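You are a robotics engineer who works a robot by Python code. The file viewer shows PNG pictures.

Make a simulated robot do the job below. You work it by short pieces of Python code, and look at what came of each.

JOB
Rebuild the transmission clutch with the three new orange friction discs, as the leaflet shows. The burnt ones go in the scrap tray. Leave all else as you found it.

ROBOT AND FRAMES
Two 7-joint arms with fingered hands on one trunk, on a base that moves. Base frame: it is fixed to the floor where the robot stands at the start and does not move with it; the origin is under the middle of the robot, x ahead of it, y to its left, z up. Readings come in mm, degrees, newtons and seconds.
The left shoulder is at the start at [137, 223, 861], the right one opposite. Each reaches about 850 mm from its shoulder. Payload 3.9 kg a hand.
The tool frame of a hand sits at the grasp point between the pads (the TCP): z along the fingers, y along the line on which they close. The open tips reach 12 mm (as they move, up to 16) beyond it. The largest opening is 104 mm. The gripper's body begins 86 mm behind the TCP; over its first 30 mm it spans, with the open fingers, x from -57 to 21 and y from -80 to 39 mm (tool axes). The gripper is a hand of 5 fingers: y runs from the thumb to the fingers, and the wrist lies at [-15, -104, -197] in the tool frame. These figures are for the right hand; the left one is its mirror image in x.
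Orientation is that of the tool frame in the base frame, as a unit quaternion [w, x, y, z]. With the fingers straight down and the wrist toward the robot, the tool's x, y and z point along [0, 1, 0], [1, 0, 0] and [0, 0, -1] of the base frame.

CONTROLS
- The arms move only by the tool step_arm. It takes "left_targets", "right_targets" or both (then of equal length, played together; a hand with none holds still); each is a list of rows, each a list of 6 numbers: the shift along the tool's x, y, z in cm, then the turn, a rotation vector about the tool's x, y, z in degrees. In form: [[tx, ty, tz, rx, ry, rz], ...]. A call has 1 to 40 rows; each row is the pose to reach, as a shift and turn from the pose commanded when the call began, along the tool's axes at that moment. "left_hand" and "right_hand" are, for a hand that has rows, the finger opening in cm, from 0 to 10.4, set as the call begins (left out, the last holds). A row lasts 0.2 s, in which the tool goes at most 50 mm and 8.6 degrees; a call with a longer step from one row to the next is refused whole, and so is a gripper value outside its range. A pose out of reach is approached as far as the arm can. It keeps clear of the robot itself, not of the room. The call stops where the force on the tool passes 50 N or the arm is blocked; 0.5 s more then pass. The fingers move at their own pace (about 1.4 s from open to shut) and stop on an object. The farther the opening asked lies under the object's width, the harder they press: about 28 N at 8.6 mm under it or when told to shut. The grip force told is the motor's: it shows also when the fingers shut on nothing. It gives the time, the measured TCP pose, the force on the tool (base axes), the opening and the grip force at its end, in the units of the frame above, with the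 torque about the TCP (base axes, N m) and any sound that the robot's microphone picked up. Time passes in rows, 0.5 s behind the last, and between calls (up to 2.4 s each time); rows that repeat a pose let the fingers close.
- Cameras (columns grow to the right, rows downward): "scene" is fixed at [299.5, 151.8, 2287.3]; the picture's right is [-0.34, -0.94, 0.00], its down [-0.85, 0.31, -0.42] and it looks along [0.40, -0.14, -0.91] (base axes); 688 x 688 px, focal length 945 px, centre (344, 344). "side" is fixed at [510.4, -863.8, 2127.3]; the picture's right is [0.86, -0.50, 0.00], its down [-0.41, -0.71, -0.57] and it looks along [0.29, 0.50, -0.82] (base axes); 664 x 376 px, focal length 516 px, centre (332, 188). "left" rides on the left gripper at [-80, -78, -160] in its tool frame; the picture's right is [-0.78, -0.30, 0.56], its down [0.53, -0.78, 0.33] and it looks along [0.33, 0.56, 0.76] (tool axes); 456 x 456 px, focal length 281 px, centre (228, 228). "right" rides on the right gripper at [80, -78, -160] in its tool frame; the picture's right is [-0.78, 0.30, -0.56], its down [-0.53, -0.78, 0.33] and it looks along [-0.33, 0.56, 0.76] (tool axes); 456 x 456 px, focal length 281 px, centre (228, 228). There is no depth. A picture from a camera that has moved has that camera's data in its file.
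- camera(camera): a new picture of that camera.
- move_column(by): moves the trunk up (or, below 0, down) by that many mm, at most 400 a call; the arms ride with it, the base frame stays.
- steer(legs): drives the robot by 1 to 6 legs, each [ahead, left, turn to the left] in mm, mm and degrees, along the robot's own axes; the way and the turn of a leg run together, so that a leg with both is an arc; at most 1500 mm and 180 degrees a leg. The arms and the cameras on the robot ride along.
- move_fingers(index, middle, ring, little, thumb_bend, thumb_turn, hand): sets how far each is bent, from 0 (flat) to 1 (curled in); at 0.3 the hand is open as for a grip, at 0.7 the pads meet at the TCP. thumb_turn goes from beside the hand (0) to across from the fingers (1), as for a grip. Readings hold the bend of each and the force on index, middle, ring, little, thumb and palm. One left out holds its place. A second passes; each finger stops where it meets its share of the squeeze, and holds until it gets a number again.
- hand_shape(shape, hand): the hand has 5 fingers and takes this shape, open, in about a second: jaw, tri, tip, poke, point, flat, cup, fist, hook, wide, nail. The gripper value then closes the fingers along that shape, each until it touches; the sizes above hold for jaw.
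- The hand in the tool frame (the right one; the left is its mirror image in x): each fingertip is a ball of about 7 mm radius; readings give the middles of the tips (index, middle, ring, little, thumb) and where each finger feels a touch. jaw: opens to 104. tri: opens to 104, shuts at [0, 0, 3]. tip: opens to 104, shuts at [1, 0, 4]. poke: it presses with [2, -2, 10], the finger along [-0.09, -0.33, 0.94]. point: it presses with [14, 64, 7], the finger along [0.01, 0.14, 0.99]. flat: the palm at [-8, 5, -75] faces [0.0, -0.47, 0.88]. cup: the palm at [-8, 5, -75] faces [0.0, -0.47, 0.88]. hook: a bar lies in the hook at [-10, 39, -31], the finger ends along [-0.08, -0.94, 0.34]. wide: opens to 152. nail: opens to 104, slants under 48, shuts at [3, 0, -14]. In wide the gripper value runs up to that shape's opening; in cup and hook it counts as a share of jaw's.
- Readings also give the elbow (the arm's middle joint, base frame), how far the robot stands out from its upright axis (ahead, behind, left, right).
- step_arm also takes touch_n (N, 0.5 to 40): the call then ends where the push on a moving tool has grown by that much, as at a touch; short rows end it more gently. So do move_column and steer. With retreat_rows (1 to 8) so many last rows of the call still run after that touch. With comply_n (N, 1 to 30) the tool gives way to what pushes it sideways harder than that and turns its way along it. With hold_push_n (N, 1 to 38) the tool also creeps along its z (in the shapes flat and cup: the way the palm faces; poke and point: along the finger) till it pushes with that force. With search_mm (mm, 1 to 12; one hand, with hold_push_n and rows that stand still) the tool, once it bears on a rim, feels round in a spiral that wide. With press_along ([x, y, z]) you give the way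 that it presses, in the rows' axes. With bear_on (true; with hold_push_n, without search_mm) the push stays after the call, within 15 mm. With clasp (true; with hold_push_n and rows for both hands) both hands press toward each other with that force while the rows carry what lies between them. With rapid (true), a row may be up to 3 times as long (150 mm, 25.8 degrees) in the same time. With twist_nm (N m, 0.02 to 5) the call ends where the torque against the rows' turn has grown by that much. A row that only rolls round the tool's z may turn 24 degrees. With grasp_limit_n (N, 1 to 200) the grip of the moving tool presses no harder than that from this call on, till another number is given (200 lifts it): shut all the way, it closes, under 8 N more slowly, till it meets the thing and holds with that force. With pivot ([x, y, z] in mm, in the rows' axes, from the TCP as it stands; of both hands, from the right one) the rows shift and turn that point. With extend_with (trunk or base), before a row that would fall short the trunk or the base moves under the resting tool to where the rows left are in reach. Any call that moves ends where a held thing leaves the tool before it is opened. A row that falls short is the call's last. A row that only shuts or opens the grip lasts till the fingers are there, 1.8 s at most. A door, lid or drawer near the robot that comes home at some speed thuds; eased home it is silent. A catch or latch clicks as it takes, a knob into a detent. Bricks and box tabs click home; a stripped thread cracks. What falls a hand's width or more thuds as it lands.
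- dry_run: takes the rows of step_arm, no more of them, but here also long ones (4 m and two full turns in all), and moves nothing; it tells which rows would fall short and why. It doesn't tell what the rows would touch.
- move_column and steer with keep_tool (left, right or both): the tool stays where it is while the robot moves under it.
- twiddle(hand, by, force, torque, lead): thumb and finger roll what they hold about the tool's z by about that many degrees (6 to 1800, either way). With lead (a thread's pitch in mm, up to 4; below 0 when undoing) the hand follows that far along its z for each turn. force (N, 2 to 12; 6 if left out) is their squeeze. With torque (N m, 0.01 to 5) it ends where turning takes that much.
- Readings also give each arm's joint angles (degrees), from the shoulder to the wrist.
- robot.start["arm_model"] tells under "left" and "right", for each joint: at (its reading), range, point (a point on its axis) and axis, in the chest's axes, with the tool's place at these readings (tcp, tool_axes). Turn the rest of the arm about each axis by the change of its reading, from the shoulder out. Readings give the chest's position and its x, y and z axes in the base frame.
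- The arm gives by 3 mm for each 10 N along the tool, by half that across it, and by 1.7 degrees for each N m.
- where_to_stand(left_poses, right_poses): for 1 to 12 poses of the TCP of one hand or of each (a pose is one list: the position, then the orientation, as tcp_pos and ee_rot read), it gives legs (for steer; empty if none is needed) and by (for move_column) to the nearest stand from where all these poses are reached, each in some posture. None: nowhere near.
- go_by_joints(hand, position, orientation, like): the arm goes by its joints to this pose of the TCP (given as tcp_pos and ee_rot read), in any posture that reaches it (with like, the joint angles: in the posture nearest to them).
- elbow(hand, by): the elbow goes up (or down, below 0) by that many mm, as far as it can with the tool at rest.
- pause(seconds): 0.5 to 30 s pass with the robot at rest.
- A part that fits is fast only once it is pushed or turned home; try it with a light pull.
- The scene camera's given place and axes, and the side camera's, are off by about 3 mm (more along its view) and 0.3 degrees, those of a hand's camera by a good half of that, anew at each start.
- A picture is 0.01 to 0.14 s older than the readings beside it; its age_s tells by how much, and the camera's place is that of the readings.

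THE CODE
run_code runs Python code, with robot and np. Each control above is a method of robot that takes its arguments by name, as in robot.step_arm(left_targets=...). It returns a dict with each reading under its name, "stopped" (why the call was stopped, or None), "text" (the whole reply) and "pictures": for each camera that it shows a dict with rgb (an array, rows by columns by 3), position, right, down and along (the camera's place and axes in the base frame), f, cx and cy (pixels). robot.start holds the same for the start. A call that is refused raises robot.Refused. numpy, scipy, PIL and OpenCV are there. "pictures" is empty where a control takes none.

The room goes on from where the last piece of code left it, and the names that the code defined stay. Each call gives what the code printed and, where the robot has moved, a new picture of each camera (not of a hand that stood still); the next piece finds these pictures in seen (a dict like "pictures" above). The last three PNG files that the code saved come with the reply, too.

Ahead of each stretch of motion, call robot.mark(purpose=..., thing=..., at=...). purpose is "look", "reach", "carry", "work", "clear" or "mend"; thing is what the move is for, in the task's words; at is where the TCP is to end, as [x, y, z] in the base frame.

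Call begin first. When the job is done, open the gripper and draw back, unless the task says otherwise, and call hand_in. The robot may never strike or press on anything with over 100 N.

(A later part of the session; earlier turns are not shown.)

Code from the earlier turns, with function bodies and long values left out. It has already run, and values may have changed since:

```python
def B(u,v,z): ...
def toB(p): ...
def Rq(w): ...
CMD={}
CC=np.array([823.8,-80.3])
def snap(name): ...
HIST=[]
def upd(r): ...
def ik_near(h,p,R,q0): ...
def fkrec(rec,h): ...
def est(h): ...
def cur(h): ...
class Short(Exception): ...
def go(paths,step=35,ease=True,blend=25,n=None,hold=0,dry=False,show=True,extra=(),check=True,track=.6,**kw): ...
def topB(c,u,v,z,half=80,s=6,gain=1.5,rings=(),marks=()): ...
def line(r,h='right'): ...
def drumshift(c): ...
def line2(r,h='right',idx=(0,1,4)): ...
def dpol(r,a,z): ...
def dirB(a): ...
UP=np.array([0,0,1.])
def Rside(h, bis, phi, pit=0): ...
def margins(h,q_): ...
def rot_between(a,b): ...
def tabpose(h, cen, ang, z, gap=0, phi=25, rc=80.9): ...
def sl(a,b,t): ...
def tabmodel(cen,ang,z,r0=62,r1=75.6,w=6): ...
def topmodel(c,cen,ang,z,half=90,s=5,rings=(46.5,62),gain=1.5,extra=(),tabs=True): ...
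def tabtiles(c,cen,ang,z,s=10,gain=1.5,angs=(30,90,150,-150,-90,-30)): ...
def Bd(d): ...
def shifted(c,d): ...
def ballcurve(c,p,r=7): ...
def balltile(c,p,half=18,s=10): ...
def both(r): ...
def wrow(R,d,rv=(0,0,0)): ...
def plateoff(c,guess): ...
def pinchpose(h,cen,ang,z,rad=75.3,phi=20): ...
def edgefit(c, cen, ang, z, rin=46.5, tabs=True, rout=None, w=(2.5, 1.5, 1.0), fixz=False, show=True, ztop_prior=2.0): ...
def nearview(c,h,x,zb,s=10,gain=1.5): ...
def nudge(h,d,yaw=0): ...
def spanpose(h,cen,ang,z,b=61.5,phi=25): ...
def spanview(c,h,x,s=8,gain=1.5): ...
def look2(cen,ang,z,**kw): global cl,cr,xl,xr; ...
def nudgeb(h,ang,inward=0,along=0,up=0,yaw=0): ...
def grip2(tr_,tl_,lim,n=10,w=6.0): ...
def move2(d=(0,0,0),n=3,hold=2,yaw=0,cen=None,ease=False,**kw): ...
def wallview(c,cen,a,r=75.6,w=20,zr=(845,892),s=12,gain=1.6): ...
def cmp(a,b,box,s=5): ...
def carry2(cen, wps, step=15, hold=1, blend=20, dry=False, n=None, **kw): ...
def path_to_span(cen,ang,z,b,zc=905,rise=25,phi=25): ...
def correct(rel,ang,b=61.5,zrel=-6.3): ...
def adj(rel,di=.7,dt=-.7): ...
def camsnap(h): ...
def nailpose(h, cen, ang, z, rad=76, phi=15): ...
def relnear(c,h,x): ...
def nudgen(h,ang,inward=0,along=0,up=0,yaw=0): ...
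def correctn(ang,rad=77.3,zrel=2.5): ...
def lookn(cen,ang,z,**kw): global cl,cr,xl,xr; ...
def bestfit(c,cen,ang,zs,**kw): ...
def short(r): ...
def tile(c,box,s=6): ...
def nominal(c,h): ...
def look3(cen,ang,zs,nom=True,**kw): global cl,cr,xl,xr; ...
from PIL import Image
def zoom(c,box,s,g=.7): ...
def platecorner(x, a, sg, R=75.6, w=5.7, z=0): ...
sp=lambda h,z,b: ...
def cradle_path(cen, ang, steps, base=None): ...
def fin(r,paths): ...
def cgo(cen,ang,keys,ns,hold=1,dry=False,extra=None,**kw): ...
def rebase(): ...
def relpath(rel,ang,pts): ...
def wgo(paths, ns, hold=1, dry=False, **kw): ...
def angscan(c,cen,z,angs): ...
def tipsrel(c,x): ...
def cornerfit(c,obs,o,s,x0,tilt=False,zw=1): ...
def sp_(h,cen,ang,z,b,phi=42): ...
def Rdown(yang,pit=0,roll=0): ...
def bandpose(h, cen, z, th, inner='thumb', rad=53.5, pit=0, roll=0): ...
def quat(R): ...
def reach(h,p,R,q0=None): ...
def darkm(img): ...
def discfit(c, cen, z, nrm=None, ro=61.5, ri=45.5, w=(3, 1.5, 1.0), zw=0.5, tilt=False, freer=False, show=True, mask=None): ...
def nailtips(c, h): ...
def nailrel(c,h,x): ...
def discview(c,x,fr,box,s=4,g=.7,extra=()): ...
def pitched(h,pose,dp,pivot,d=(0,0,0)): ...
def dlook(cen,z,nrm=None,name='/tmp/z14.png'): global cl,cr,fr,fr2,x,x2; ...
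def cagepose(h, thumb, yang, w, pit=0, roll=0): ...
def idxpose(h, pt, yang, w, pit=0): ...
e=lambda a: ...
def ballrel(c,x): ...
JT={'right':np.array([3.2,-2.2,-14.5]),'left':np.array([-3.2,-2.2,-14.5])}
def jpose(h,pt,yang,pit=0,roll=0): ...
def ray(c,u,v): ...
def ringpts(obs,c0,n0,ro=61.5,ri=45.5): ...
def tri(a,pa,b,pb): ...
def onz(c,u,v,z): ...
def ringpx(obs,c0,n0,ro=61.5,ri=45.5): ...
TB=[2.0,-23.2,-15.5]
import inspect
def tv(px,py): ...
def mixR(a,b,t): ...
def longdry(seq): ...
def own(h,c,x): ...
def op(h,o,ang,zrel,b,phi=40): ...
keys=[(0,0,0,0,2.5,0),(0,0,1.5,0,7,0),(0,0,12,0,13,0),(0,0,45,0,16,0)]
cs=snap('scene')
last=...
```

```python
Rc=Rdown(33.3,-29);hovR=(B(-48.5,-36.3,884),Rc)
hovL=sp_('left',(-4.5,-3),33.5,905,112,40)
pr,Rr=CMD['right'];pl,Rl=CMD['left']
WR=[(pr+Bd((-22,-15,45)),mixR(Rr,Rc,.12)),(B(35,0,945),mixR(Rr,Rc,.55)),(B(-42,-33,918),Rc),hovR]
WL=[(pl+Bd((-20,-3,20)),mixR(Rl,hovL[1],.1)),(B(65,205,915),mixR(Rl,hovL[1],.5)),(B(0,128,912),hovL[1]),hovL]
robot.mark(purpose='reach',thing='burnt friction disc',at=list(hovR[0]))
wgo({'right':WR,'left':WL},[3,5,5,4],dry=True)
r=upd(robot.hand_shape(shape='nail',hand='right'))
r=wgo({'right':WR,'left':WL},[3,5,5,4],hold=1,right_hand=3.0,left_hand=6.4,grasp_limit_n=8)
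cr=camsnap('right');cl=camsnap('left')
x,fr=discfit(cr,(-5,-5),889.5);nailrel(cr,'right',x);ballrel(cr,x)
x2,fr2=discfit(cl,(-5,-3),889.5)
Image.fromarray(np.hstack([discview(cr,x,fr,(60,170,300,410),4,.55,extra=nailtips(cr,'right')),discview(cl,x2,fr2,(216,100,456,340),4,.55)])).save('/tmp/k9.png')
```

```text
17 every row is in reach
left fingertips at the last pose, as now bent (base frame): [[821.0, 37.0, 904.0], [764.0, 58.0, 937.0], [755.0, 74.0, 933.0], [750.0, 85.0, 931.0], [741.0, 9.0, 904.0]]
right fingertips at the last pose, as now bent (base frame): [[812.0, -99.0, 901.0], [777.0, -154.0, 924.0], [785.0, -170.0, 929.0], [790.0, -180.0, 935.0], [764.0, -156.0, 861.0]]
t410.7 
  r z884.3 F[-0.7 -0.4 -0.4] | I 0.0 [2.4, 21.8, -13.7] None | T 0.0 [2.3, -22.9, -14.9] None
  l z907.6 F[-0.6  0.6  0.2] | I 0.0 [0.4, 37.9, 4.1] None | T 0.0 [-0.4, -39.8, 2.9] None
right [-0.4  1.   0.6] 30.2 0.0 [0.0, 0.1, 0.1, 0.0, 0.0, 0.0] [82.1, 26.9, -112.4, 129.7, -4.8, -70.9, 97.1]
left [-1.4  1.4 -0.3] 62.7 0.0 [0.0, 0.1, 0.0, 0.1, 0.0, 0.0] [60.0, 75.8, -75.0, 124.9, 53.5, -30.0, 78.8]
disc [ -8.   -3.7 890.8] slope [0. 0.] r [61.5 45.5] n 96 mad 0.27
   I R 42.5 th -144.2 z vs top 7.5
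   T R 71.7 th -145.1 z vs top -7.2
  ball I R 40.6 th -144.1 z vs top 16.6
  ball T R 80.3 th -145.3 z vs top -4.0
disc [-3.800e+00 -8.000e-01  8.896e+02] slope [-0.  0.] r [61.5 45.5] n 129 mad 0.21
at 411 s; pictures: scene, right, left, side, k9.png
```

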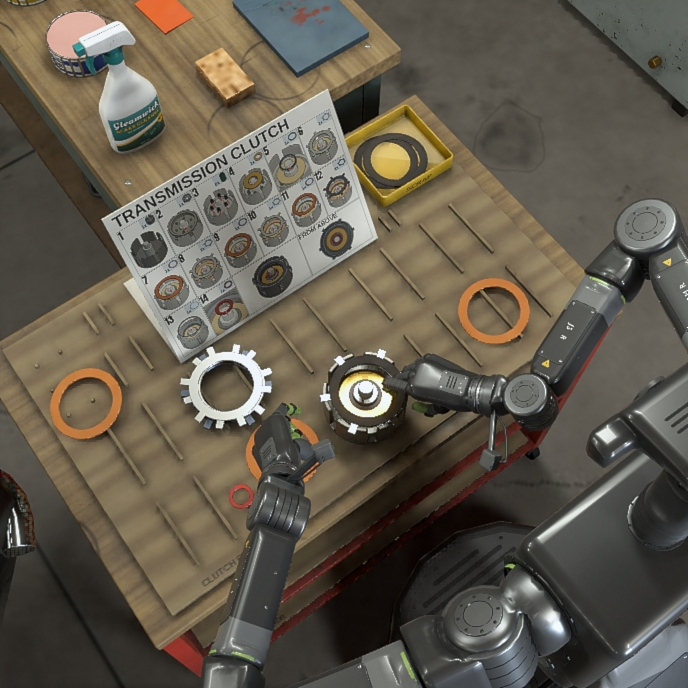

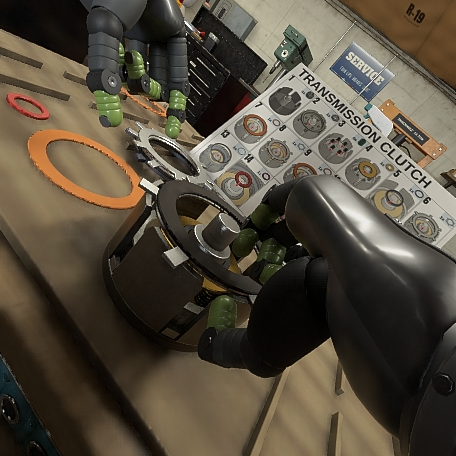

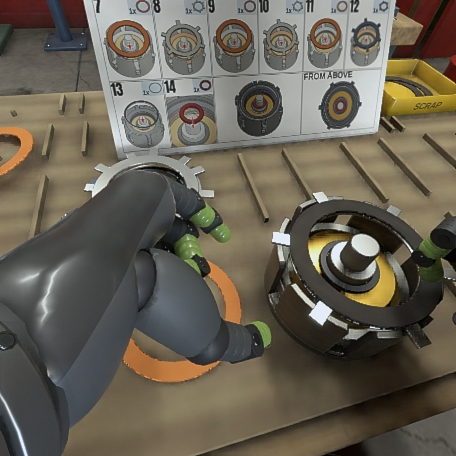

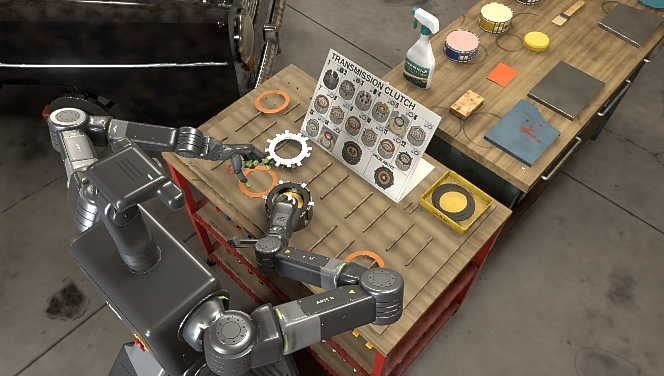

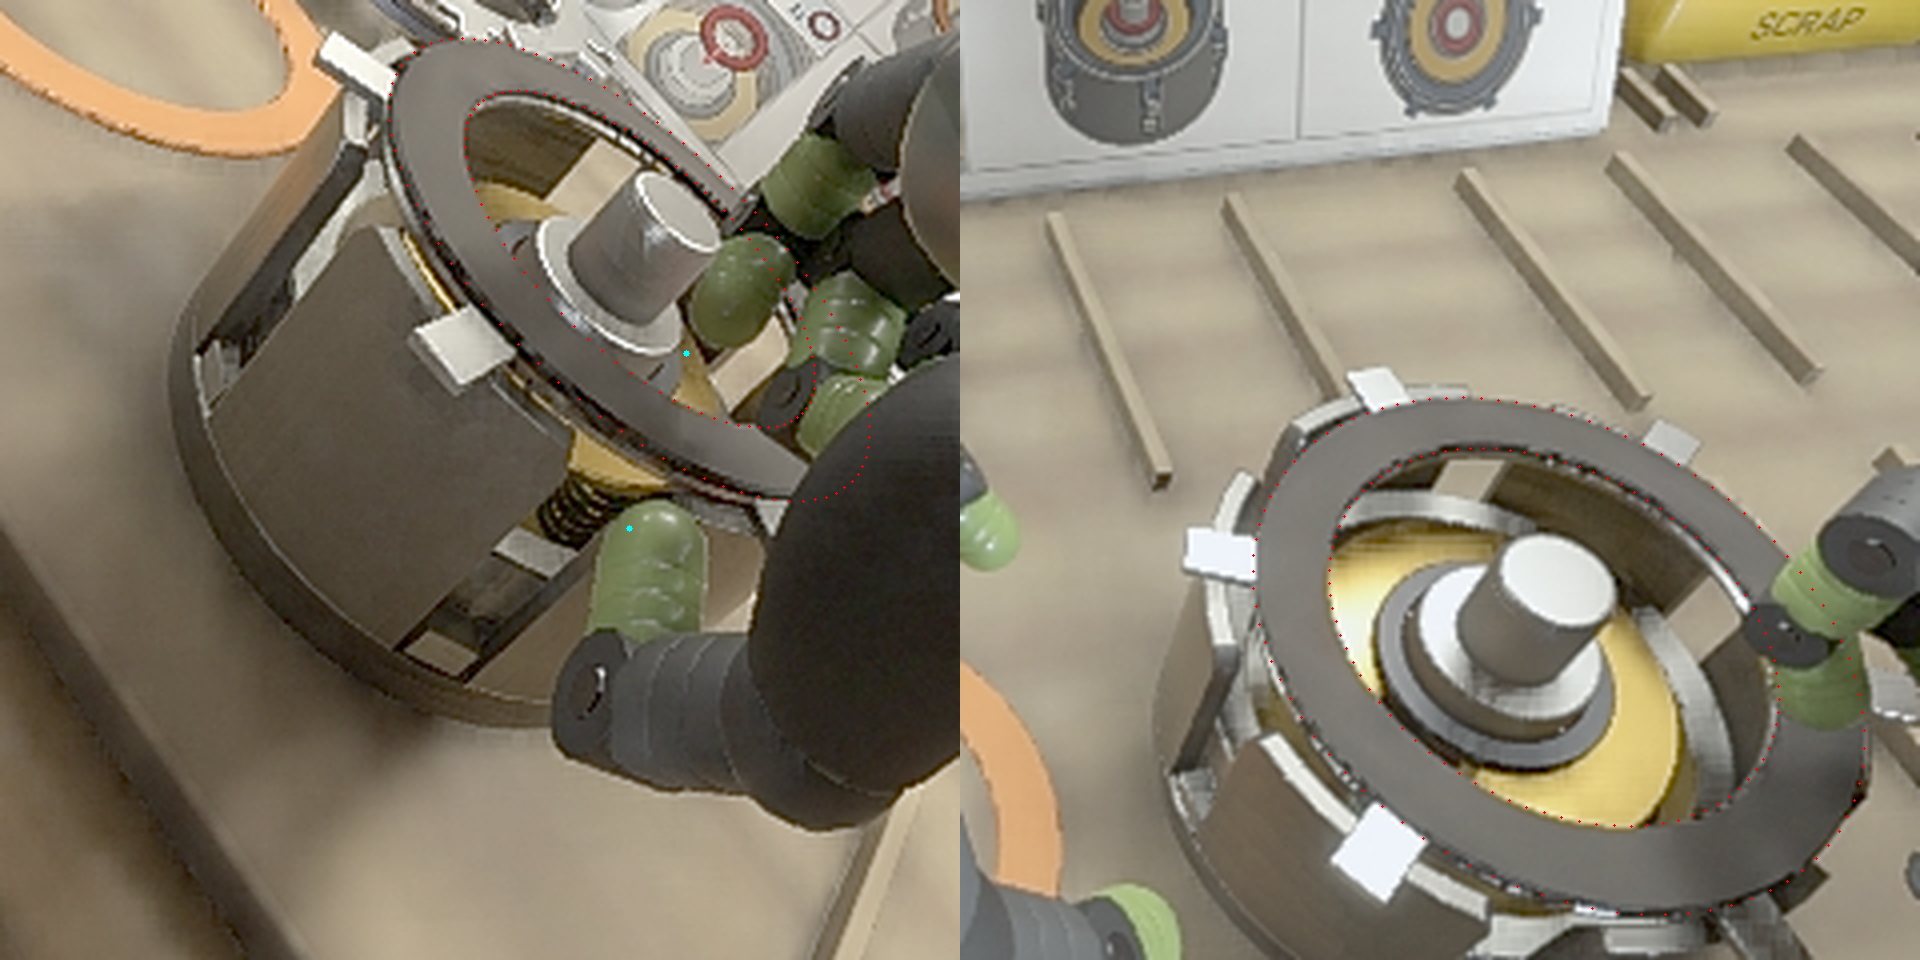

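```python
p0=CMD['right'][0];out=dirB(-146.7);side=dirB(-146.7+90)
def q_(o,z,s=0): return (p0+o*out+z*UP+s*side,Rc)
robot.mark(purpose='work',thing='burnt friction disc',at=list(q_(8,-11.8)[0]))
r=wgo({'right':[q_(-.5,-6.5,-.7),q_(2.5,-10.3,-1),q_(8.5,-11.8,-1)]},[2,2,3],hold=1)
def see7(g,name):
    global cr,cl,x,fr,x2,fr2
    cr=camsnap('right');cl=camsnap('left')
    x2,fr2=discfit(cl,g,889.6,w=(4,2,1));x,fr=discfit(cr,x2[:2]+[-4,-3],890.5);nailrel(cr,'right',x);ballrel(cr,x)
    angscan(cl,(-4,-1),886,[33.5])
    Image.fromarray(np.hstack([discview(cr,x,fr,(60,170,300,410),4,.55,extra=nailtips(cr,'right')),discview(cl,x2,fr2,(216,130,456,370),4,.55)])).save(name)
see7((-7,-3),'/tmp/k10.png')
```

```text
t 412.6 [-56.2 -39.6 872.9] F None M [0.0, -0.02, 0.03] w 31.1 g 0.1 
      0 2.4 tip [2.2, 22.9, -14.0] touch [3.1, 18.6, -6.4]
      1 0.0 tip [-9.0, -4.0, -47.6] touch None
      4 0.0 tip [2.3, -22.9, -14.9] touch None
[-0.1  0.5  0.7] [0.7, 1.2, 2.1] [79.9, 27.4, -113.4, 129.9, -7.7, -71.5, 97.3]
disc [ -6.6  -2.7 889.4] slope [-0.  0.] r [61.5 45.5] n 128 mad 0.22
disc [ -9.2  -5.6 889.9] slope [ 0. -0.] r [61.5 45.5] n 99 mad 0.25
   I R 47.4 th -145.4 z vs top -2.6
   T R 77.4 th -146.0 z vs top -18.1
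  ball I R 45.5 th -145.4 z vs top 6.5
  ball T R 86.0 th -146.1 z vs top -14.9
scan [ -3.3  -1.3 886.6  33.7] (49, 0.18)
at 413 s; pictures: scene, right, side, k10.png
```

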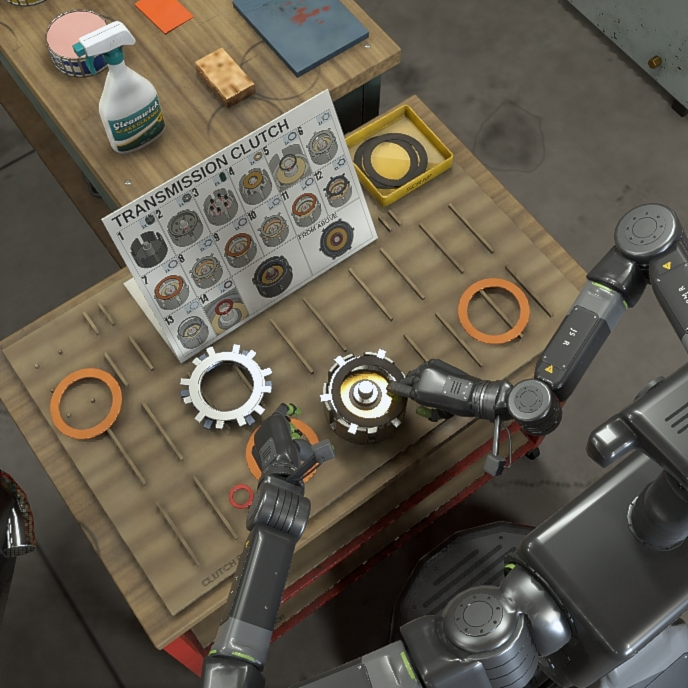

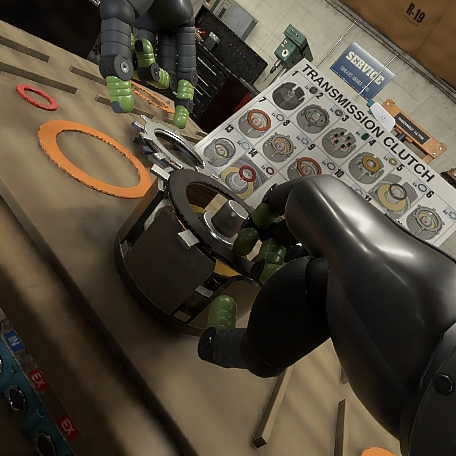

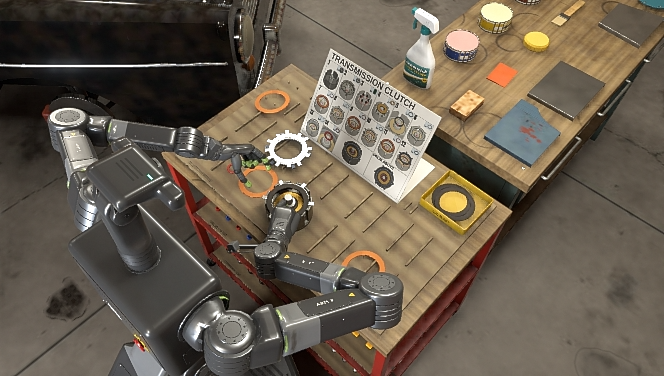

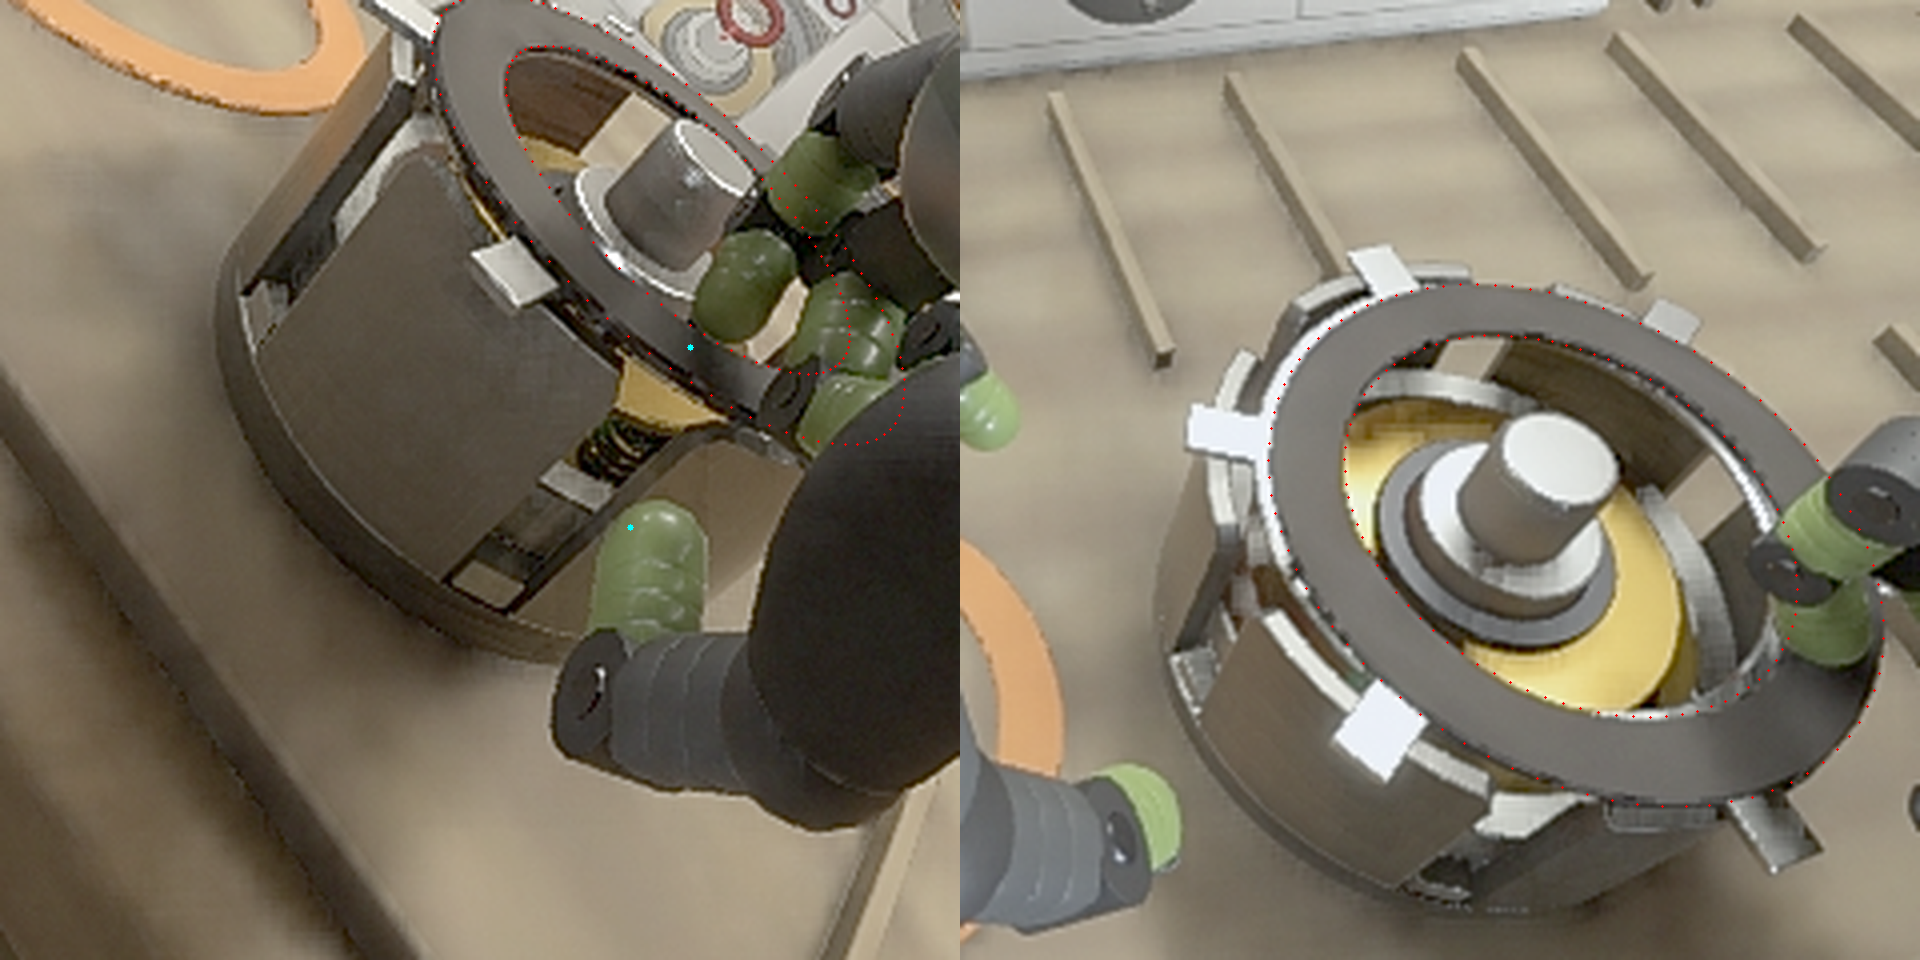

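```python
robot.mark(purpose='work',thing='burnt friction disc',at=list(q_(24.5,-11.6)[0]))
r=wgo({'right':[q_(24.5,-11.6,-1)]},[6],hold=1)
see7((-19.5,-11.2),'/tmp/k11.png')
```

```text
t 414.3 [-68.6 -48.6 873.2] F None M [-0.01, 0.03, -0.01] w 29.5 g 0.1 
      0 1.9 tip [1.3, 21.3, -14.0] touch [3.9, 16.8, -7.7]
      1 0.0 tip [-9.0, -4.0, -47.6] touch None
      4 0.0 tip [2.3, -22.9, -14.9] touch None
[0.9 0.3 0.8] [0.2, -0.4, 2.0] [79.7, 28.5, -114.8, 132.5, -9.2, -73.2, 97.9]
disc [-22.  -10.2 890. ] slope [-0.  0.] r [61.5 45.5] n 109 mad 0.15
disc [-26.8 -14.2 890.3] slope [-0.   0.1] r [61.5 45.5] n 106 mad 0.24
   I R 45.4 th -140.8 z vs top -3.7
   T R 73.9 th -143.9 z vs top -18.5
  ball I R 43.6 th -140.6 z vs top 5.4
  ball T R 82.5 th -144.2 z vs top -15.2
scan [ -3.9  -1.  887.1  33.6] (44, 0.15)
at 414 s; pictures: scene, right, side, k11.png
```

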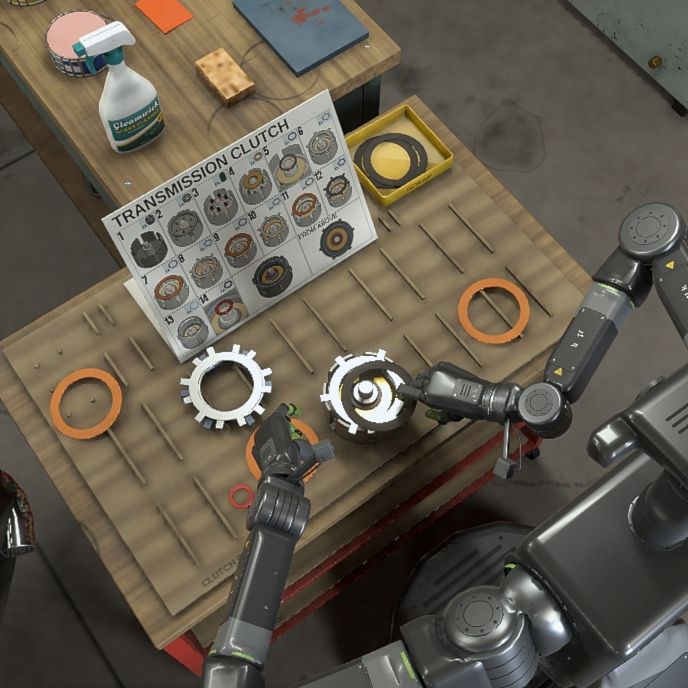

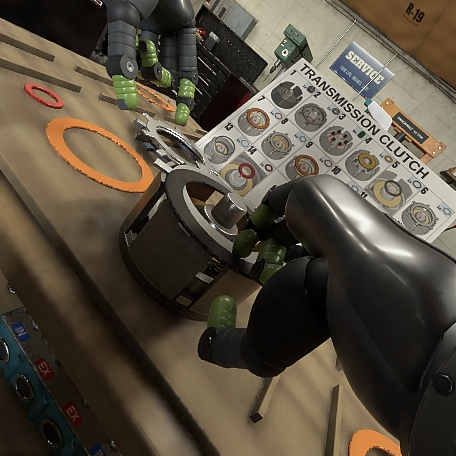

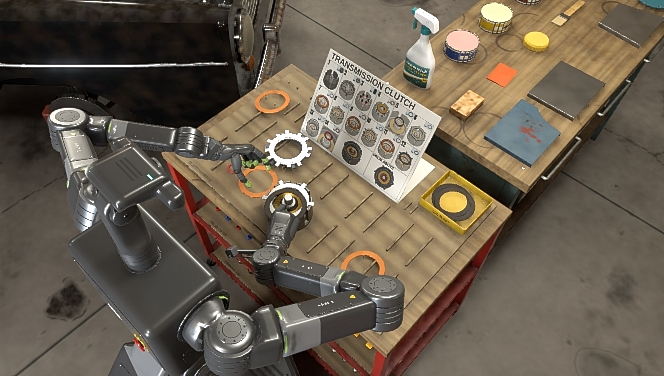

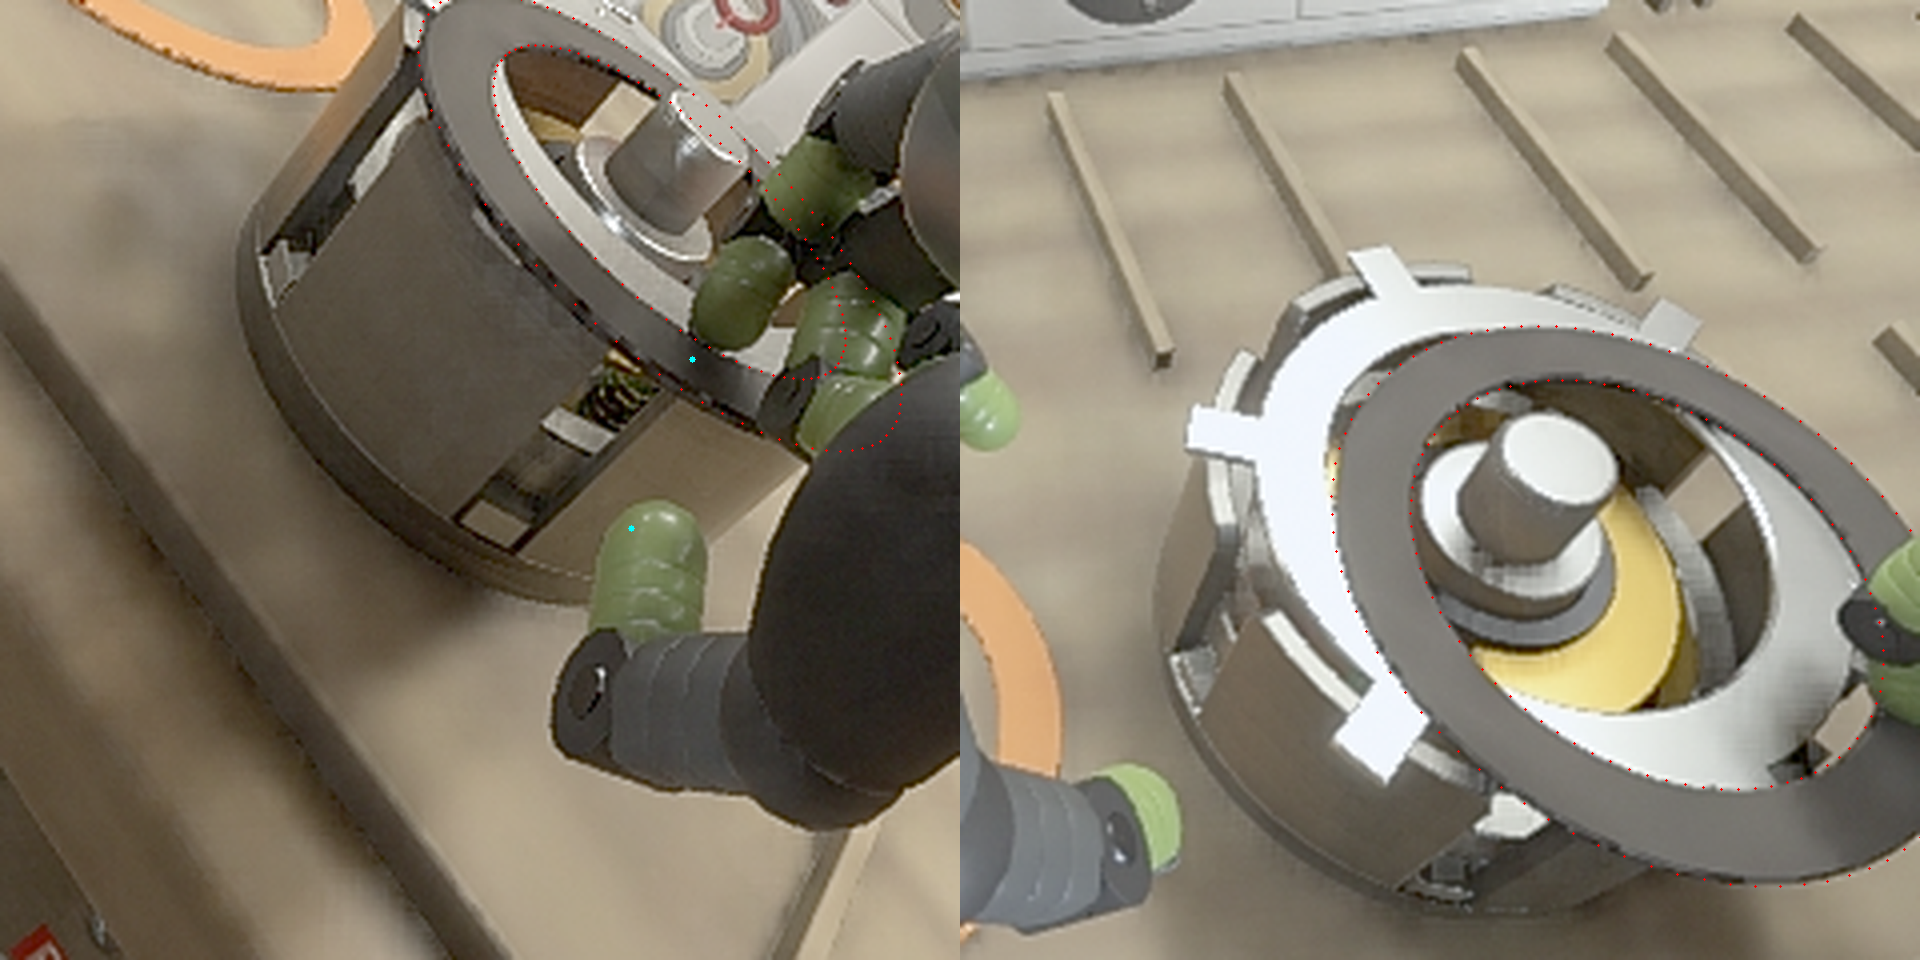

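```python
a0=q_(23.5,-9.6,-1);a1=q_(-3,-9.8,-1)
a2=pitched('right',a1,8,TB,10*UP);a3=pitched('right',a1,26,TB,27*UP)
robot.mark(purpose='work',thing='burnt friction disc',at=list(a3[0]))
r=wgo({'right':[a0,a1,a2,a3]},[1,4,3,4],hold=1)
cr=camsnap('right');cl=camsnap('left')
Image.fromarray(np.hstack([zoom(cr,(60,170,300,410),4,.55),zoom(cl,(216,130,456,370),4,.55)])).save('/tmp/k12.png')
```

```text
t 417.2 [-50.2 -35.9 890.2] F None M [0.0, -0.02, -0.04] w 30.5 g 0.0 
      0 0.0 tip [1.4, 23.0, -14.8] touch None
      1 0.0 tip [-9.0, -4.0, -47.6] touch None
      4 0.3 tip [2.3, -22.9, -14.9] touch None
[-0.4 -0.   1. ] [0.5, 0.6, -0.6] [96.0, 21.0, -107.6, 120.7, 42.5, -63.6, 82.6]
at 417 s; pictures: scene, right, side, k12.png
```

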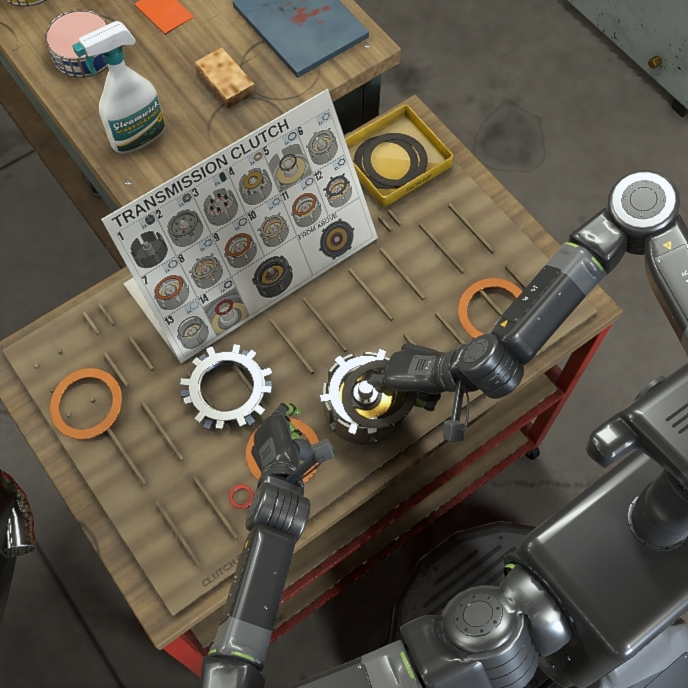

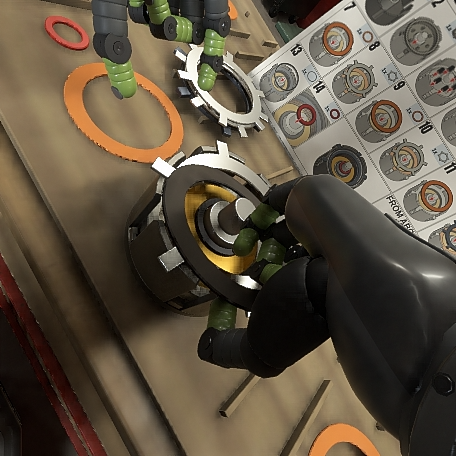

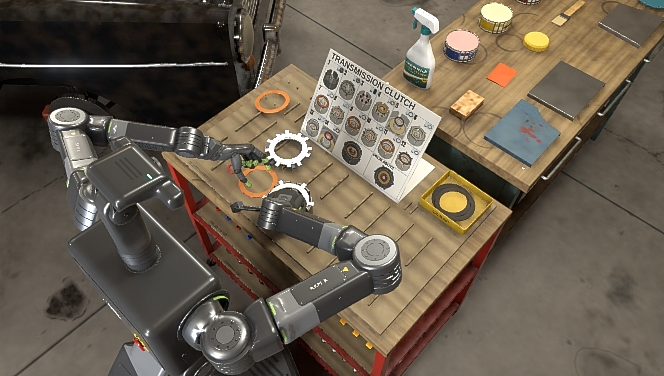

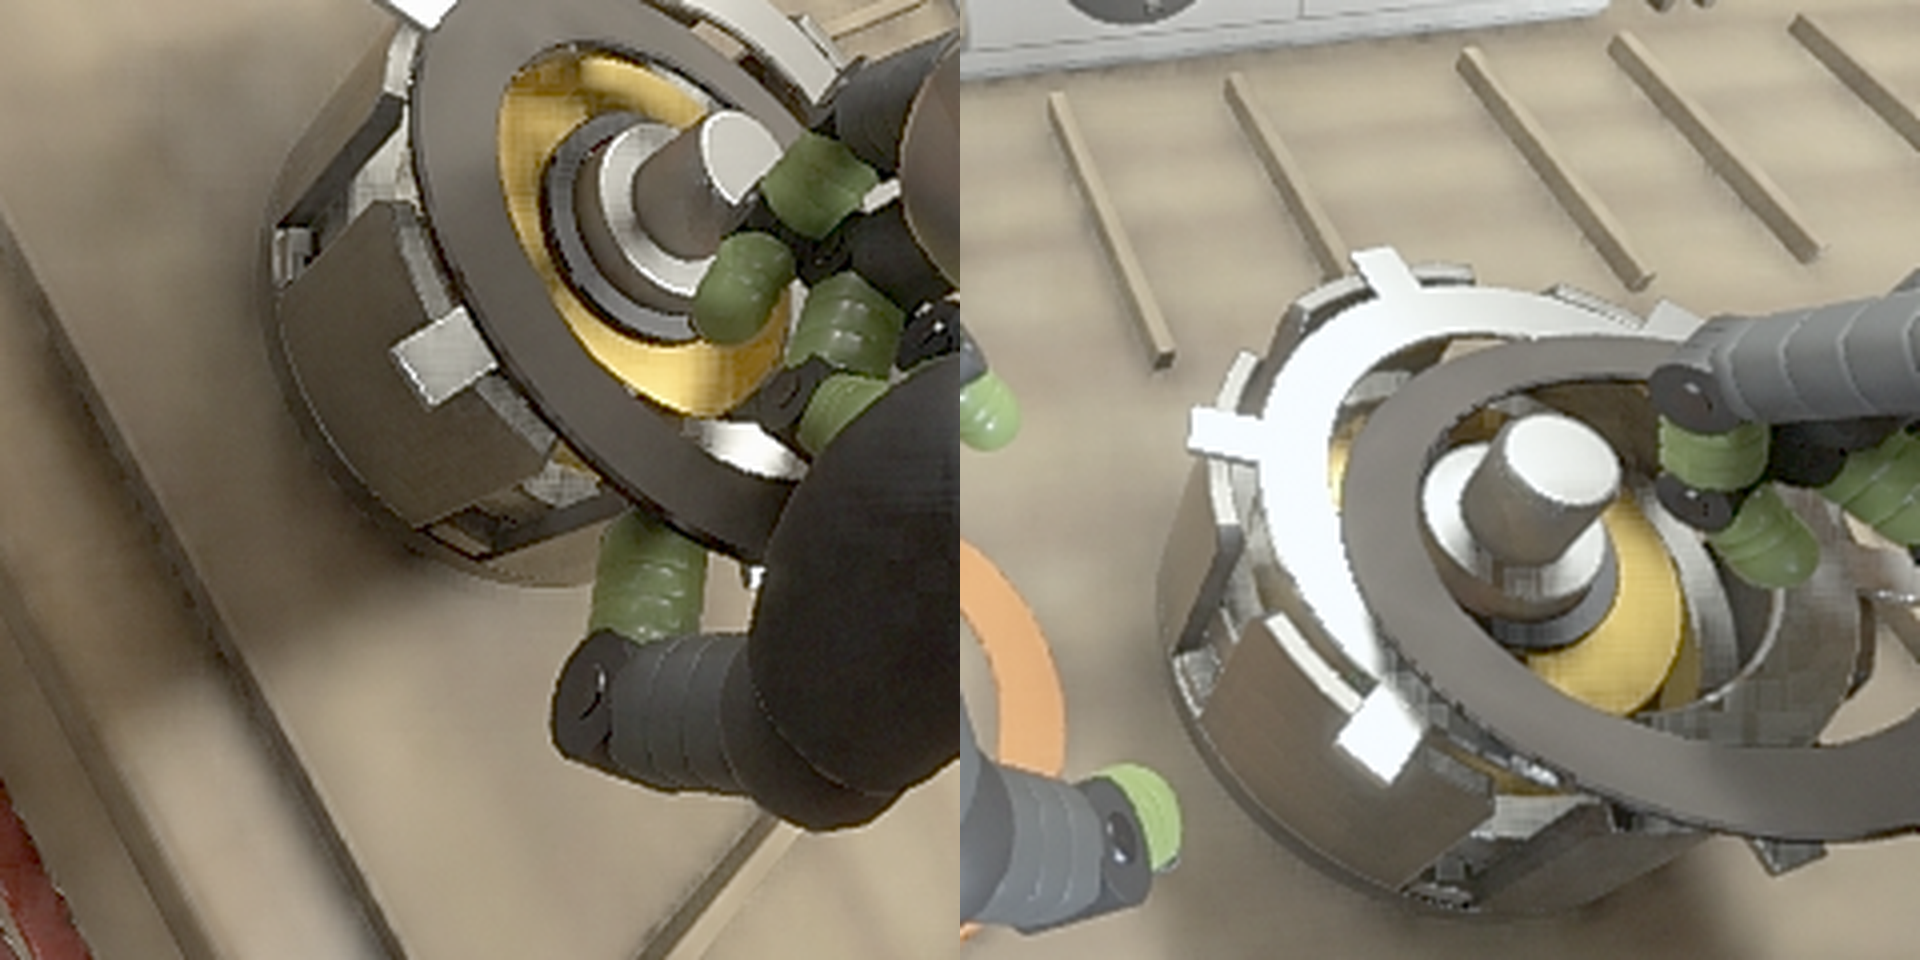

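```python
p,R=CMD['right'];a4=pitched('right',(p,R),5,np.array([0,0,-14.]),3*out)
robot.mark(purpose='reach',thing='burnt friction disc',at=list(a4[0]))
r=wgo({'right':[a4]},[3],hold=2,right_hand=0,grasp_limit_n=8)
print(toB(CMD['right'][0]+CMD['right'][1].apply(JT['right'])))
cr=camsnap('right');cl=camsnap('left')
Image.fromarray(np.hstack([zoom(cr,(60,170,300,410),4,.55),zoom(cl,(216,130,456,370),4,.55)])).save('/tmp/k13.png')
```

```text
t 418.7 [-53.8 -37.3 889.2] F [-0.1, -0.18, -0.34] M [-0.03, -0.01, 0.03] w 0.0 g 0.0 
      0 0.1 tip [3.9, 4.5, -13.0] touch None
      1 0.0 tip [-9.0, -4.0, -47.6] touch None
      4 0.4 tip [3.6, -10.7, -14.8] touch None
[-0.5  1.  -0. ] [-0.3, -0.2, -0.4] [97.3, 19.7, -107.1, 118.3, 50.1, -63.5, 78.9]
[-56.43942739 -36.49014764 903.80174646]
at 419 s; pictures: scene, right, side, k13.png
```

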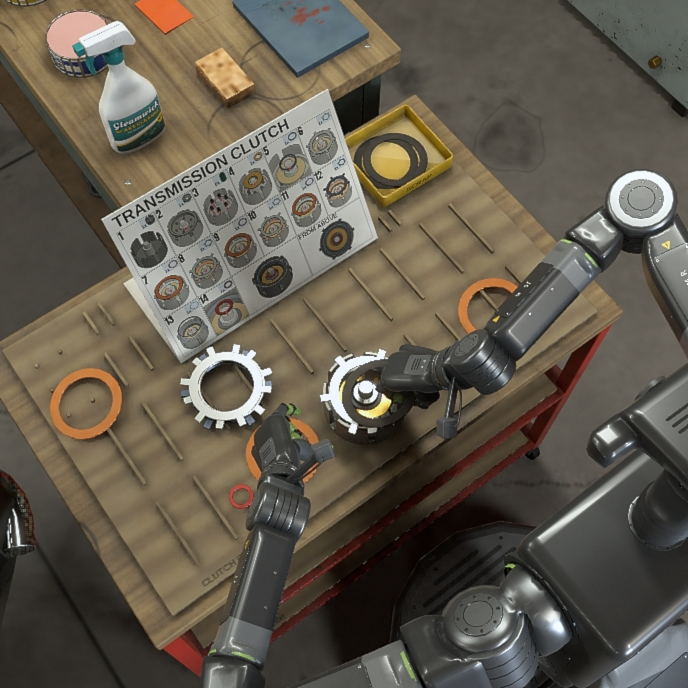

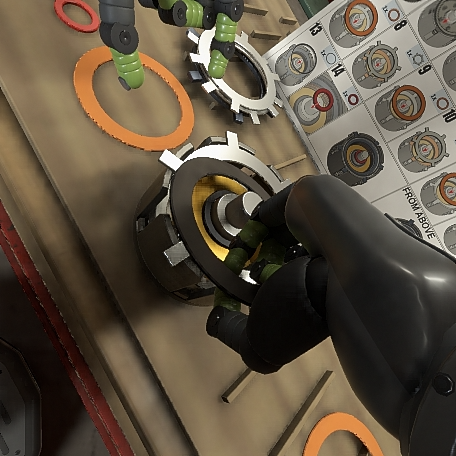

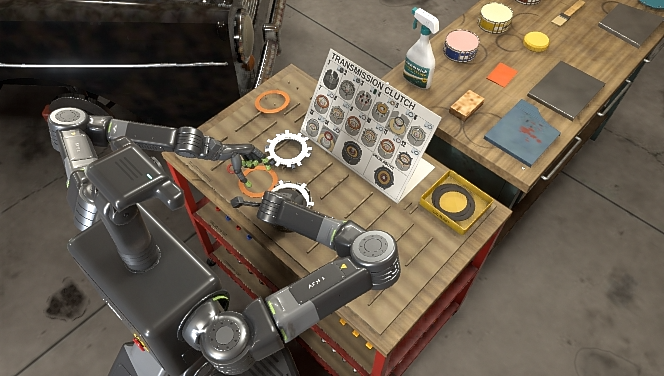

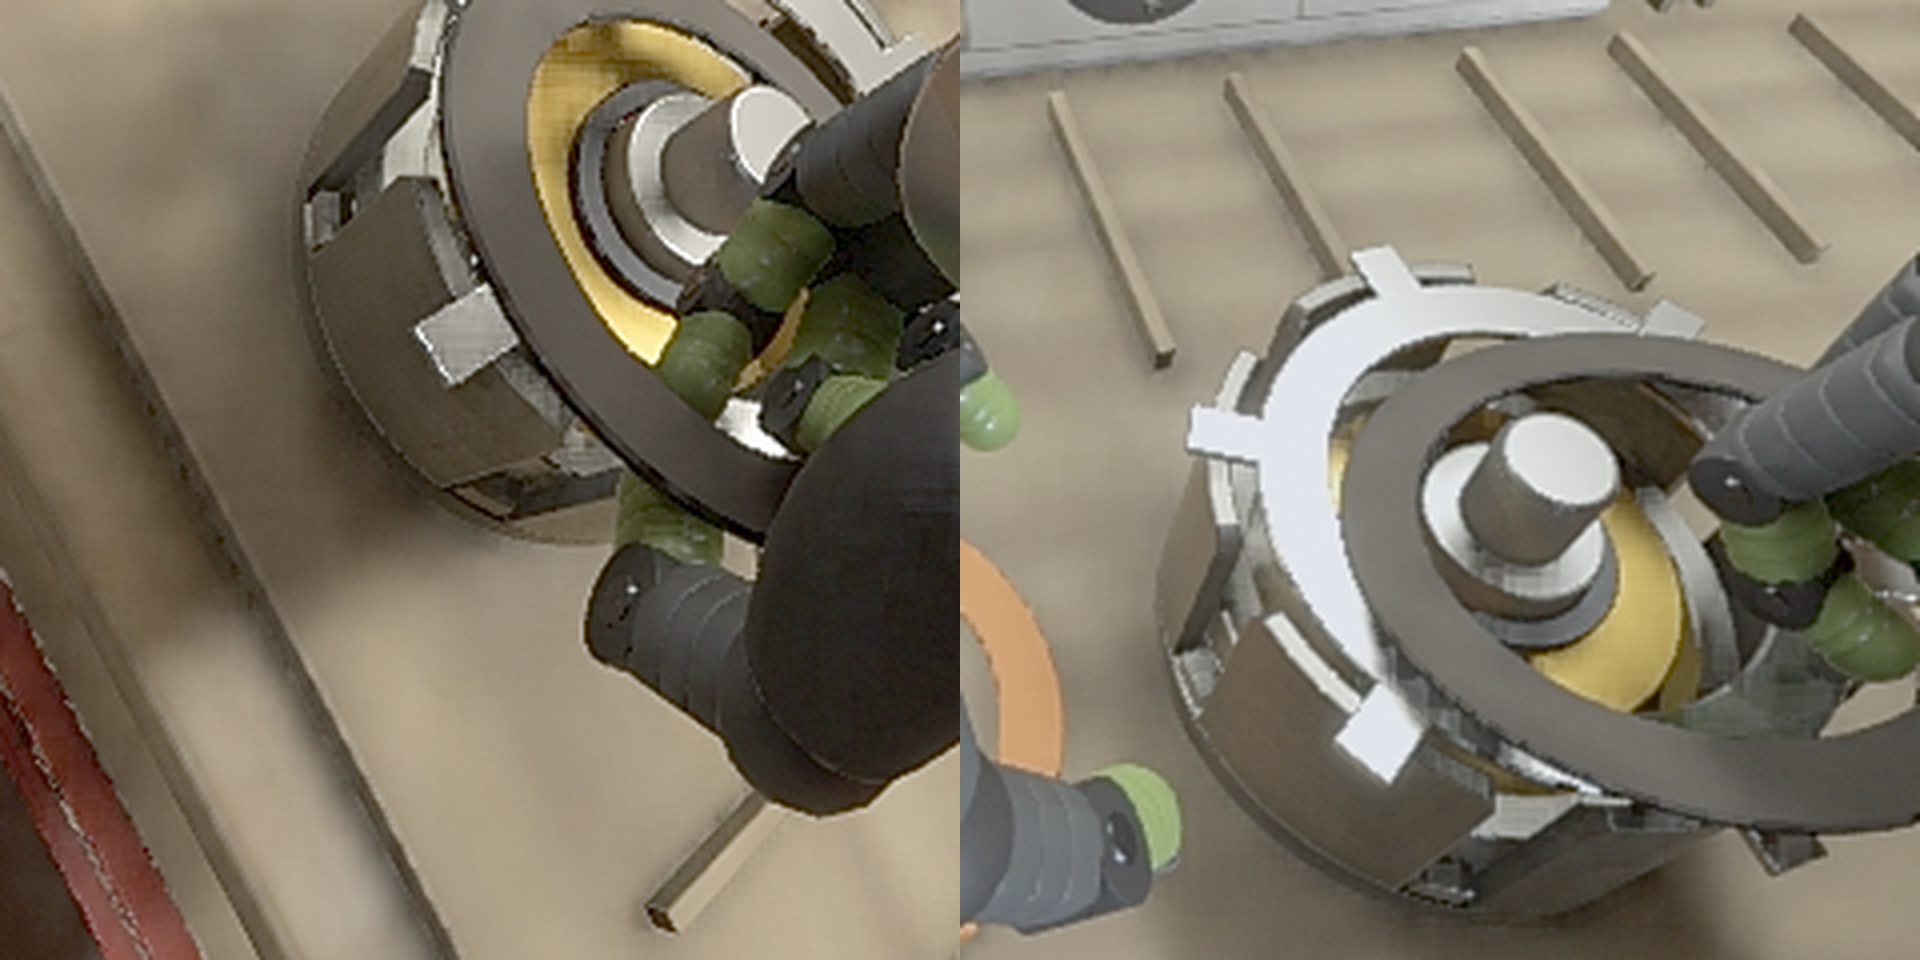

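```python
W=[jpose('right',(-45,-29,936),33,0),jpose('right',(-22,-14,963),33,-3),jpose('right',(8,4,984),32,-6),jpose('right',(22,3,1020),30,-8)]
robot.mark(purpose='carry',thing='burnt friction disc',at=list(W[-1][0]))
r=wgo({'right':W},[4,3,3,3],hold=0)
cr=camsnap('right');cl=camsnap('left')
angscan(cl,(-4,-1),886,[33.5])
Image.fromarray(np.hstack([zoom(cr,(0,0,456,456),2,.55),zoom(cl,(0,0,456,456),2,.55)])).save('/tmp/k14.png')
```

```text
t 421.8 [  25.9    2.4 1006.1] F None M [-0.03, 0.0, -0.02] w 0.0 g 7.8 
      0 0.1 tip [4.6, 1.7, -13.9] touch None
      1 0.4 tip [-8.6, -2.4, -57.9] touch [-5.8, -0.6, -31.9]
      4 0.0 tip [1.7, -6.7, -14.4] touch None
[-1.4  1.   0.2] [0.0, 0.2, -0.9] [106.3, 16.6, -98.4, 107.0, 57.7, -62.8, 73.0]
scan [ -3.9  -1.2 884.6  33.6] (40, 0.16)
at 422 s; pictures: scene, right, side, k14.png
```

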